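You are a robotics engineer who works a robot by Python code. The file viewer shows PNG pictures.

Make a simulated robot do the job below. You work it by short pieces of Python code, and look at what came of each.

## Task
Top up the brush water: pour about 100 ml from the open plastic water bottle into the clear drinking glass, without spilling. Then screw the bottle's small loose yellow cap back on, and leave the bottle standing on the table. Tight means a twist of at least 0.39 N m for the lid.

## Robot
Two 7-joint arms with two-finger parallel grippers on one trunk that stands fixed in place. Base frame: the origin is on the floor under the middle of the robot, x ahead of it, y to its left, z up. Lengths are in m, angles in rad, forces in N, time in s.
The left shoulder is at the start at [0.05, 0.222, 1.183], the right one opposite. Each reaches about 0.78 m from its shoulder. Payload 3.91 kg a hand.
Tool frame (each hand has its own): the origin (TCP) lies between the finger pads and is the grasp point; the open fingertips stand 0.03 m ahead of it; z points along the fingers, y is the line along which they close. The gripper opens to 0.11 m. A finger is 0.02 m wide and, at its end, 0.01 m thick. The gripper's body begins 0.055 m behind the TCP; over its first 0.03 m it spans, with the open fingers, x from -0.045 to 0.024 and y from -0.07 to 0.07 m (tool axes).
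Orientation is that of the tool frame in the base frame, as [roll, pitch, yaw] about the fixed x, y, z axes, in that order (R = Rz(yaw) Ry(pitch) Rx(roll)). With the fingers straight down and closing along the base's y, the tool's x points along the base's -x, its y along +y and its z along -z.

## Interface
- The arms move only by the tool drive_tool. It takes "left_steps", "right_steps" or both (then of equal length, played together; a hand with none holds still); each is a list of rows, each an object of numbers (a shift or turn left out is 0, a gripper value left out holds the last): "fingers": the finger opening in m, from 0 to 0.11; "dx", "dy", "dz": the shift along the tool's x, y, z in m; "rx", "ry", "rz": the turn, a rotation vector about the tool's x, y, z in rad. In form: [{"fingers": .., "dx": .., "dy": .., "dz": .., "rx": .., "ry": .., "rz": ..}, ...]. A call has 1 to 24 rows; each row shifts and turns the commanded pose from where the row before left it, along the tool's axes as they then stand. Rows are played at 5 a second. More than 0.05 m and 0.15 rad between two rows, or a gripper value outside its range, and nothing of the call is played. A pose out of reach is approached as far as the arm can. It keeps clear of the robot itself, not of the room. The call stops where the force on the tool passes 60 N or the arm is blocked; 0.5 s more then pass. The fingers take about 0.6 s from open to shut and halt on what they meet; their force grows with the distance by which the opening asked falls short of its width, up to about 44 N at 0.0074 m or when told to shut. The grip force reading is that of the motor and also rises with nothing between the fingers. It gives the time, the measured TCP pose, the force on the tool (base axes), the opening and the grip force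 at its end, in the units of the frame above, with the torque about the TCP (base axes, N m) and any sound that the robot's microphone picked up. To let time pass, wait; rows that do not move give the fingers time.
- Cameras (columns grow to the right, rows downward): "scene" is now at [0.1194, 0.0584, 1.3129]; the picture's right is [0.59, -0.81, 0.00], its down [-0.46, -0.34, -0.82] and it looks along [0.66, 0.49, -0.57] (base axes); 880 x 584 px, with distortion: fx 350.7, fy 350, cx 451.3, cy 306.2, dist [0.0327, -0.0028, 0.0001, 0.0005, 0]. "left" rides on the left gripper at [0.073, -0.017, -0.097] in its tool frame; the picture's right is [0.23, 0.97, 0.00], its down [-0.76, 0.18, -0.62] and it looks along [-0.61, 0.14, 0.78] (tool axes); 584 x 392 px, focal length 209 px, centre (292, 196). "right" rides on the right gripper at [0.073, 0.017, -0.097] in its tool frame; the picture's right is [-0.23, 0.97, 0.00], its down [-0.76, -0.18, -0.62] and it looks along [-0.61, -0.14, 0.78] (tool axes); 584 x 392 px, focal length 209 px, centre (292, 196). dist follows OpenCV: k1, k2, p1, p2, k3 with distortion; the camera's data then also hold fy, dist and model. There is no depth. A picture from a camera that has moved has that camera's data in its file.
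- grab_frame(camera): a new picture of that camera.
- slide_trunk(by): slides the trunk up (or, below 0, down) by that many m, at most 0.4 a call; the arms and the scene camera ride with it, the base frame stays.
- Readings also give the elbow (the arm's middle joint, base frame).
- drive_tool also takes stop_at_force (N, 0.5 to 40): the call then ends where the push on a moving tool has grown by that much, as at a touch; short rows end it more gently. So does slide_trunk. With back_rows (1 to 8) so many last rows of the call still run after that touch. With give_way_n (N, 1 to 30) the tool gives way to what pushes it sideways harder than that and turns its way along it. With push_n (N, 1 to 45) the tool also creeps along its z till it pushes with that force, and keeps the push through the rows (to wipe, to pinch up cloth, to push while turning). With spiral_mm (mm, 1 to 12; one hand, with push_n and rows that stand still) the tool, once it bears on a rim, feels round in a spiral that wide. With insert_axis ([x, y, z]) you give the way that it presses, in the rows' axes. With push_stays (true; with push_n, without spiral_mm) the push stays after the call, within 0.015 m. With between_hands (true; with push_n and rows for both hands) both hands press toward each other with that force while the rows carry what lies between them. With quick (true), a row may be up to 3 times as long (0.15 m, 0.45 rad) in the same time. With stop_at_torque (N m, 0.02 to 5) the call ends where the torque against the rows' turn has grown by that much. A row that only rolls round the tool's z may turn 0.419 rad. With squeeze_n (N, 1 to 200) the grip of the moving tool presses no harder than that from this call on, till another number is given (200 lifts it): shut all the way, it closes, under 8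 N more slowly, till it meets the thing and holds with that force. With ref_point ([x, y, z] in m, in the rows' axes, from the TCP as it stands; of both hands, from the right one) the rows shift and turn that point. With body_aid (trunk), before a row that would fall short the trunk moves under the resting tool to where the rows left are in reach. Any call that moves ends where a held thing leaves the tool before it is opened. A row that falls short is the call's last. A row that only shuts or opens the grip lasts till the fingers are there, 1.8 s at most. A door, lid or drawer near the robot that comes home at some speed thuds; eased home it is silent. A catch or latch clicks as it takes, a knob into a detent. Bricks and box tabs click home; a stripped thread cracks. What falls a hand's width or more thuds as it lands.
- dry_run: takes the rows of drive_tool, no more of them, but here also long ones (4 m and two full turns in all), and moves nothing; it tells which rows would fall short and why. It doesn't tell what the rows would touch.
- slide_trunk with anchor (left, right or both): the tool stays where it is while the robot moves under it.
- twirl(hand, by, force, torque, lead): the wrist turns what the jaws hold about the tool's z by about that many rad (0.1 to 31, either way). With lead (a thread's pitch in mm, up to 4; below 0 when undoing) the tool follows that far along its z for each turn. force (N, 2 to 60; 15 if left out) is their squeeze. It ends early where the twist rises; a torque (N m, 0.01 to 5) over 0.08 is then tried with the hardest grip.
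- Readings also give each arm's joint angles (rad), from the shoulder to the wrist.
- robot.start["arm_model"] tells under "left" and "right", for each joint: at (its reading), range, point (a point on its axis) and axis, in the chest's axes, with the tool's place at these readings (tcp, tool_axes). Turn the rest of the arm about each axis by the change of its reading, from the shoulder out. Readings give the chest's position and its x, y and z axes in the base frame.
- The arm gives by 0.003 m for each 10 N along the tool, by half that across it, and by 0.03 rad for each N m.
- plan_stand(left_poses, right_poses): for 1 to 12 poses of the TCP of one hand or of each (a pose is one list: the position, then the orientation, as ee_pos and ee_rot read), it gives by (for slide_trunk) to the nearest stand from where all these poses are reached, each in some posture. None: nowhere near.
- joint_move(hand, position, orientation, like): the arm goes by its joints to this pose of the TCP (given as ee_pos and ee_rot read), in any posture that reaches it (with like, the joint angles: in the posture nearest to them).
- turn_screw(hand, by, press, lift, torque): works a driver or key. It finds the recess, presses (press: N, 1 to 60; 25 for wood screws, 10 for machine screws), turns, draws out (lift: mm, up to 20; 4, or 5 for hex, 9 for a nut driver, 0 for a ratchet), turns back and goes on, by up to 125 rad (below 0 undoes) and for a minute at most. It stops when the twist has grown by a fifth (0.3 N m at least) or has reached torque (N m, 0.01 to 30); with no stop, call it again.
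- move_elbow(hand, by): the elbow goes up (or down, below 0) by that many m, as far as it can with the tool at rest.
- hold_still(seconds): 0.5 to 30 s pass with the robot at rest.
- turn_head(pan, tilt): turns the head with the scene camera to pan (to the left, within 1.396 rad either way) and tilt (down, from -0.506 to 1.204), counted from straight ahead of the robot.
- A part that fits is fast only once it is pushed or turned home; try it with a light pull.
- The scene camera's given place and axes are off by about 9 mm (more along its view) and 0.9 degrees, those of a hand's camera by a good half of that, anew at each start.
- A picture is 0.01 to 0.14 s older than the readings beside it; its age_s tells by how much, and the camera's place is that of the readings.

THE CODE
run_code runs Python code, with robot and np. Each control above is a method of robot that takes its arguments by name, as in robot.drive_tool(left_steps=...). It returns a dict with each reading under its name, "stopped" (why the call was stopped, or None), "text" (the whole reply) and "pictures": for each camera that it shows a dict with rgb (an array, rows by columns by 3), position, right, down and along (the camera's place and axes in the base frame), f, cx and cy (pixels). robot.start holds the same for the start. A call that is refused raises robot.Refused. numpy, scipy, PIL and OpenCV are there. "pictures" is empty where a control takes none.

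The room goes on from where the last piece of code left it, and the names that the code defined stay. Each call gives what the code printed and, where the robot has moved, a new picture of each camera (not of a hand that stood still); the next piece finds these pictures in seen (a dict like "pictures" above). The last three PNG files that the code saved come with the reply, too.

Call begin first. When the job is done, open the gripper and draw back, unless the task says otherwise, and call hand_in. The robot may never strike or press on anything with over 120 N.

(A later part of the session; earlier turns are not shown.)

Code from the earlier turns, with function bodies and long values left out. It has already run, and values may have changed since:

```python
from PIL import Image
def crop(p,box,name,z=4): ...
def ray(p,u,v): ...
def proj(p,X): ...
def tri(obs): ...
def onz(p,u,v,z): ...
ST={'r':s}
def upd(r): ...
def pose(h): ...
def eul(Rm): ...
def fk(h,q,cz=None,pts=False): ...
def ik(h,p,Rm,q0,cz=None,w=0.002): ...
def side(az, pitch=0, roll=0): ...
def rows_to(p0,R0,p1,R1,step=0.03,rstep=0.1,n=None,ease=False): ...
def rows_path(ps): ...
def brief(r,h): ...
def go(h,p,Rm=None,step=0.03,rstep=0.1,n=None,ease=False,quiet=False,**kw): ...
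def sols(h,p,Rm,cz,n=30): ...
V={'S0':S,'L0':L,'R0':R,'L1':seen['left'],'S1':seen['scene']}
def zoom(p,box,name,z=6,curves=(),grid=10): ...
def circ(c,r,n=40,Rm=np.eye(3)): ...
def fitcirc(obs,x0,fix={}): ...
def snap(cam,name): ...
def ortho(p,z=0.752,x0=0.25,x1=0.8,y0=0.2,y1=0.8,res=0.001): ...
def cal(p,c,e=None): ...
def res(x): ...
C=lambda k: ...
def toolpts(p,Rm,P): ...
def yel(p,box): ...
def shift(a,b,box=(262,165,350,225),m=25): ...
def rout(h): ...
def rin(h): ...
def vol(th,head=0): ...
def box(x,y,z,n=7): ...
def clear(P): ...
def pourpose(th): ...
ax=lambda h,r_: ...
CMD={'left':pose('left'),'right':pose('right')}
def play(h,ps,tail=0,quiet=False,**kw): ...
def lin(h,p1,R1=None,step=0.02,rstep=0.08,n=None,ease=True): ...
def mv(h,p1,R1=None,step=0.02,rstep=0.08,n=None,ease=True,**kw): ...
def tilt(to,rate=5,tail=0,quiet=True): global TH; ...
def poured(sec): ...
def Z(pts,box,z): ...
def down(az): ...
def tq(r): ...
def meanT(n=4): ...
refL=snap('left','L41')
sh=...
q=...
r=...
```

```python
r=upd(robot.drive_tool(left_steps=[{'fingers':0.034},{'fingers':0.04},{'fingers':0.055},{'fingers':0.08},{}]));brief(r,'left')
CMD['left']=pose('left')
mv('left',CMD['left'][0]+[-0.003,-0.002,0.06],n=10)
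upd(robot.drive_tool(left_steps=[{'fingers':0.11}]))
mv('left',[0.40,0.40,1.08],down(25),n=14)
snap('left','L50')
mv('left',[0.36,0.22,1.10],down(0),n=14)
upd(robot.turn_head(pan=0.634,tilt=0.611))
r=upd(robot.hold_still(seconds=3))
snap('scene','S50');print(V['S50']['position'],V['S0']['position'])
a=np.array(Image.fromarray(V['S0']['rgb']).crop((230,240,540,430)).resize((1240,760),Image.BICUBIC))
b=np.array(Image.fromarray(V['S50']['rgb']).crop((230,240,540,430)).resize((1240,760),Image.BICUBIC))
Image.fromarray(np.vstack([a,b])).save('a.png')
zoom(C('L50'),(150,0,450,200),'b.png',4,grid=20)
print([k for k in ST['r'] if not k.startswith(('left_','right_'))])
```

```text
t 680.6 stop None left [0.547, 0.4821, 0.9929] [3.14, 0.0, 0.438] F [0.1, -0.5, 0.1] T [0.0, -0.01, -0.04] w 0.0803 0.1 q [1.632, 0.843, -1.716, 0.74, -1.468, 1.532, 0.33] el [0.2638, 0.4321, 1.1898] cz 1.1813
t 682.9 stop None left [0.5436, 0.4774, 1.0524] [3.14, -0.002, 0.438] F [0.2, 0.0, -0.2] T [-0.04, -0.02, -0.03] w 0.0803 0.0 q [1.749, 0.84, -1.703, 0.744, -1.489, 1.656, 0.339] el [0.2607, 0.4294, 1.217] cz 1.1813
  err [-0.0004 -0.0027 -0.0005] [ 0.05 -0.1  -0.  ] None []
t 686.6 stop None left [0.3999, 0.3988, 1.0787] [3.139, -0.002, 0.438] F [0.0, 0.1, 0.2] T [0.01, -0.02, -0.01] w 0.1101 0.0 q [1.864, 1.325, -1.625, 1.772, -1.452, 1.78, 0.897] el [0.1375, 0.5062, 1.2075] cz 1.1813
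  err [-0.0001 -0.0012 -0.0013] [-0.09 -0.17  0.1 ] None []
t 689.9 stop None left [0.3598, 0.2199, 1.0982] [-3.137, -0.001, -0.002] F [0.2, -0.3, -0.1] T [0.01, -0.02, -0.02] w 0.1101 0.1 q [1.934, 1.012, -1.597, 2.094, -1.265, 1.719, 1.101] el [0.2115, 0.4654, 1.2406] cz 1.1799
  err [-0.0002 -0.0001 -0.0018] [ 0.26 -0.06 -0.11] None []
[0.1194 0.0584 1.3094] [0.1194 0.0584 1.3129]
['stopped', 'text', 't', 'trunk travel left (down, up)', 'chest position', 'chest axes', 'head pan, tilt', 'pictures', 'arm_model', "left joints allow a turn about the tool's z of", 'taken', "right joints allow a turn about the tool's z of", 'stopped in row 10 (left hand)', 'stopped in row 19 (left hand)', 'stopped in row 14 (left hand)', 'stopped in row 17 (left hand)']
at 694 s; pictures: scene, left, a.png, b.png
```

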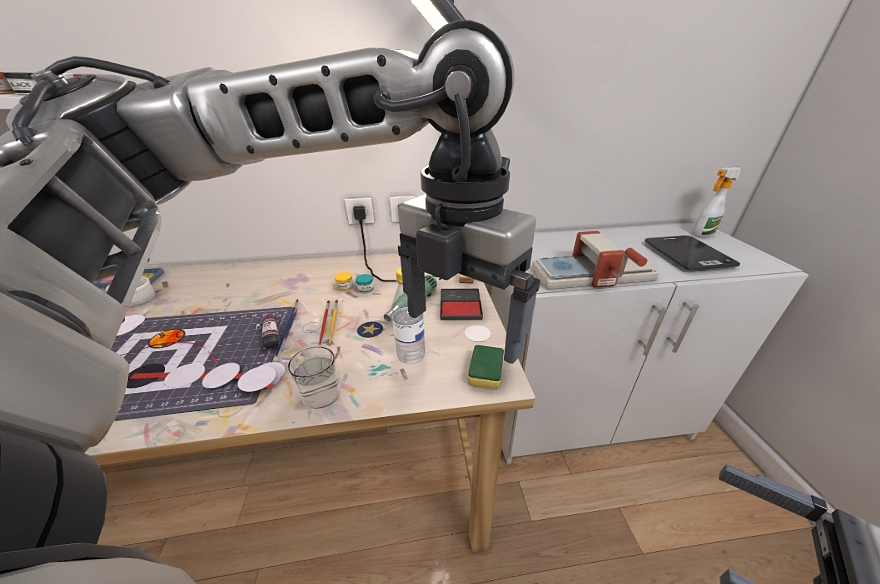

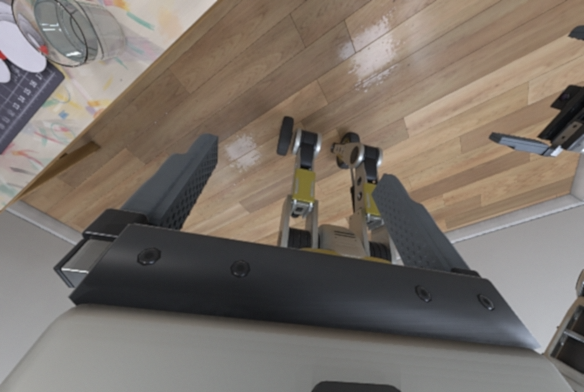

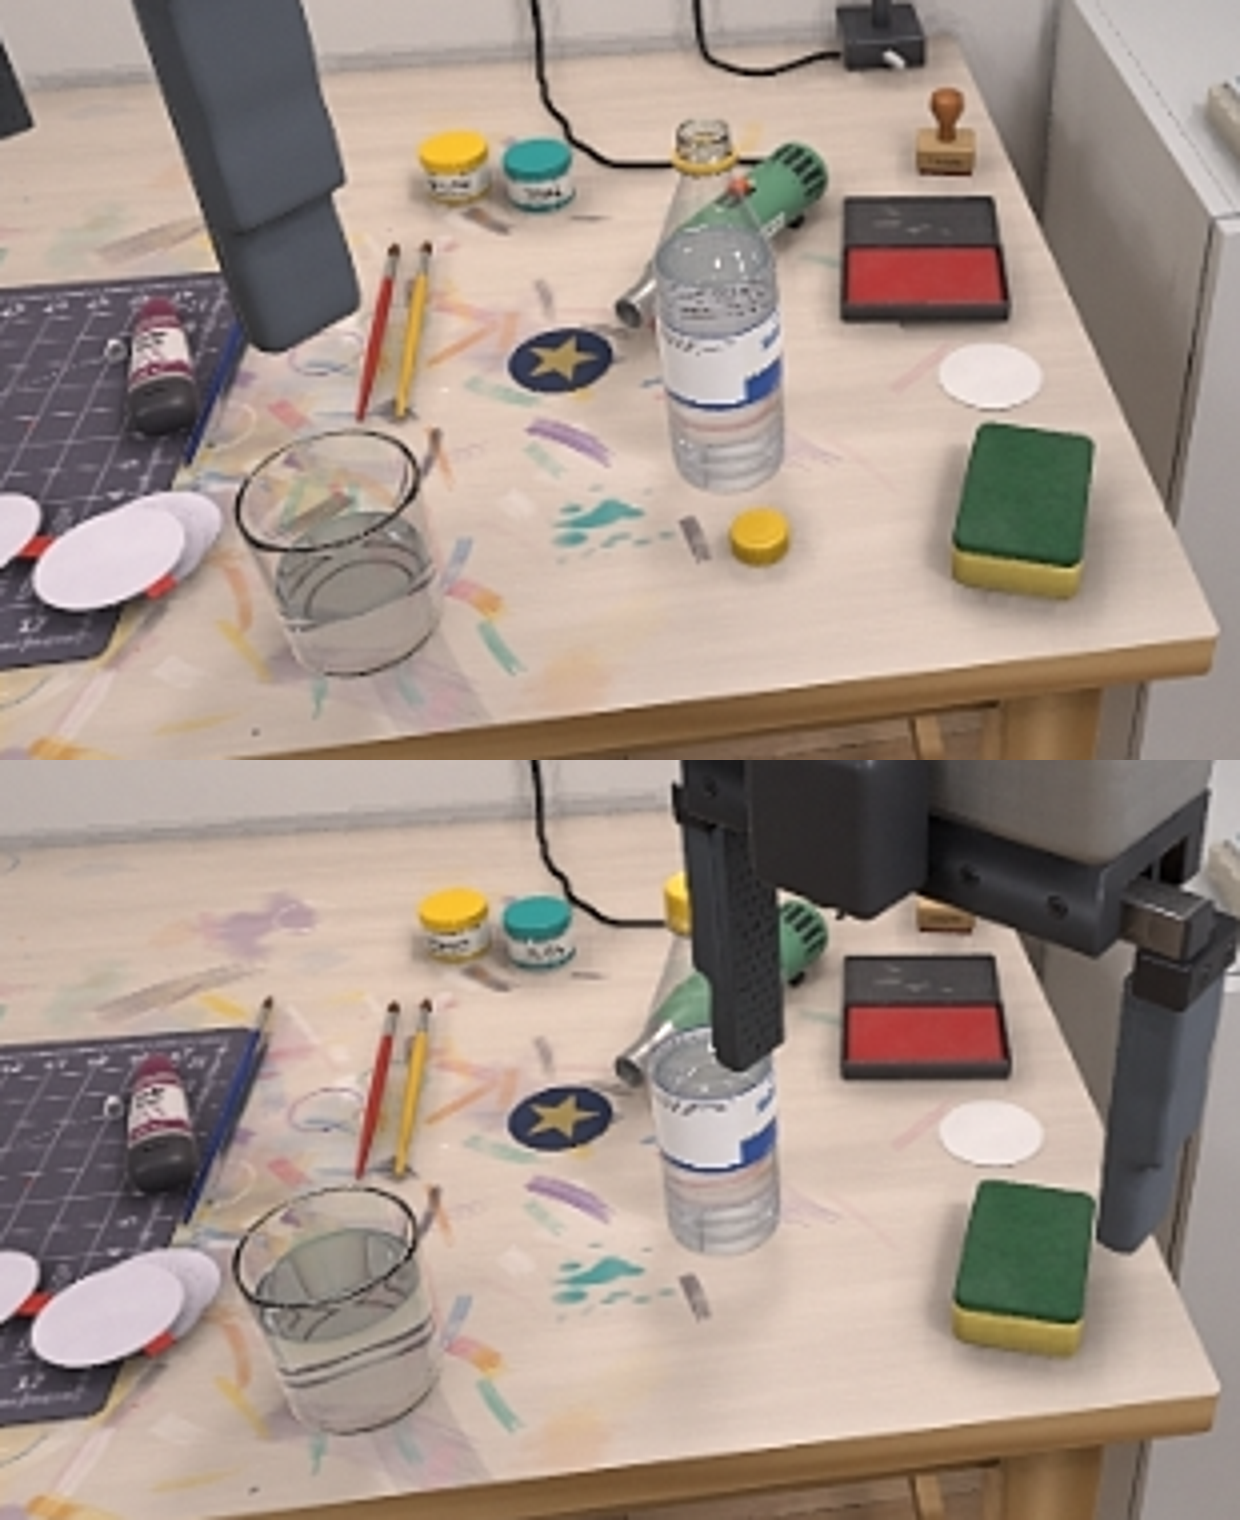

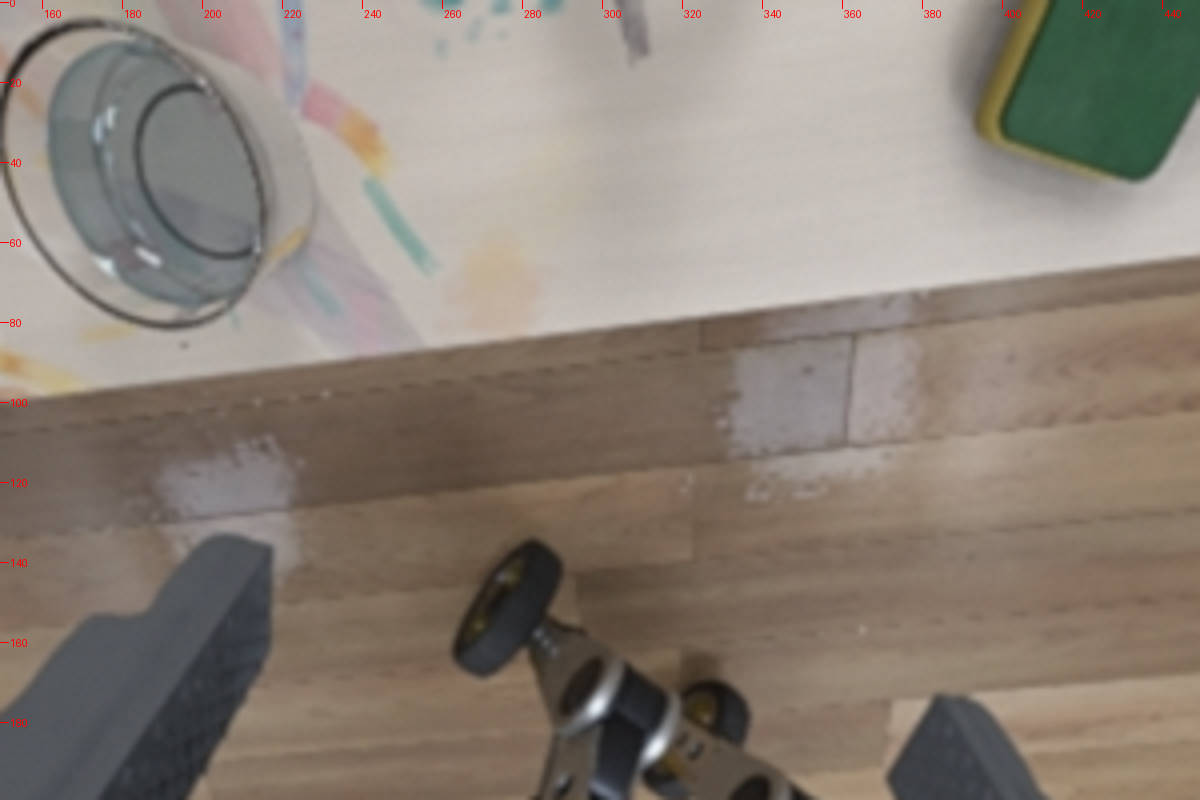

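```python
mv('left',[0.38,0.08,1.10],down(0),n=12)
snap('scene','S51');zoom(C('S51'),(270,240,520,420),'a.png',4,grid=0)
```

```text
t 696.8 stop None left [0.3785, 0.0777, 1.0972] [-3.137, -0.001, -0.001] F [-0.2, -0.3, 0.5] T [-0.02, -0.03, -0.01] w 0.1101 0.1 q [1.911, 0.531, -1.597, 1.892, -1.248, 1.62, 1.363] el [0.3002, 0.3568, 1.2681] cz 1.18
  err [-0.0015 -0.0023 -0.0028] [ 0.26 -0.06 -0.06] None []
at 697 s; pictures: scene, right, left, a.png
```

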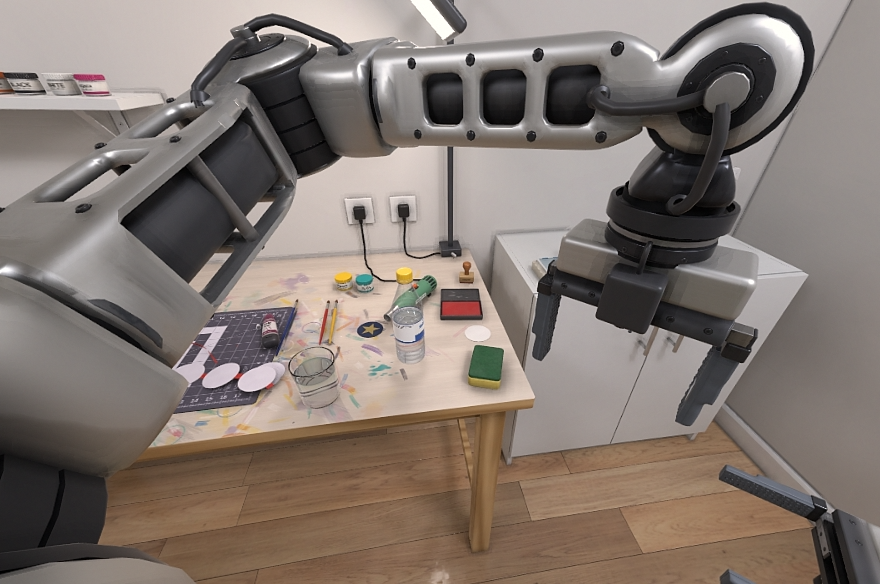

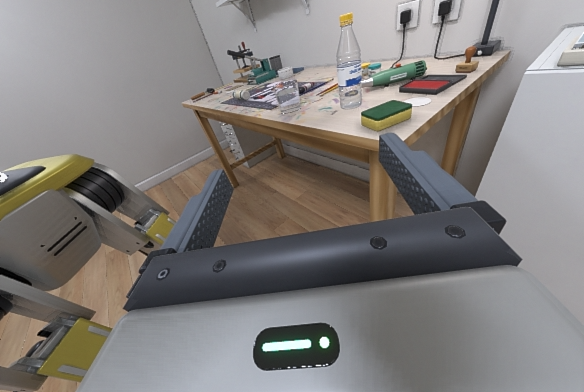

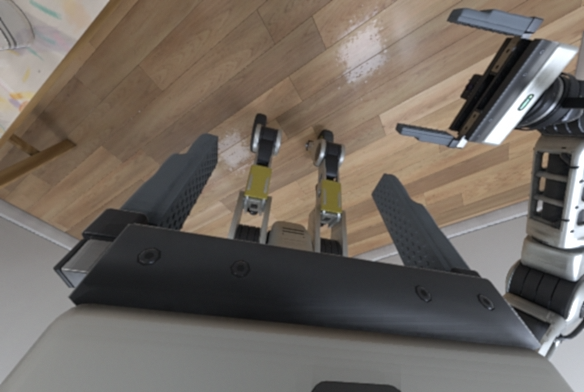

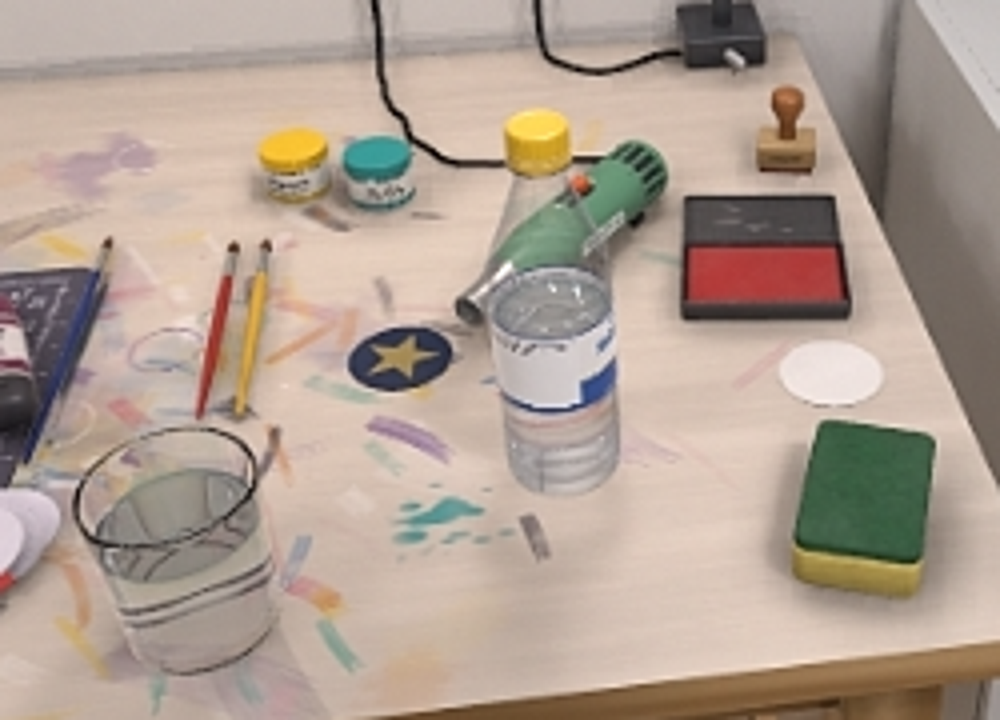

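Request:
hand_in()

```text
Handed in.
```

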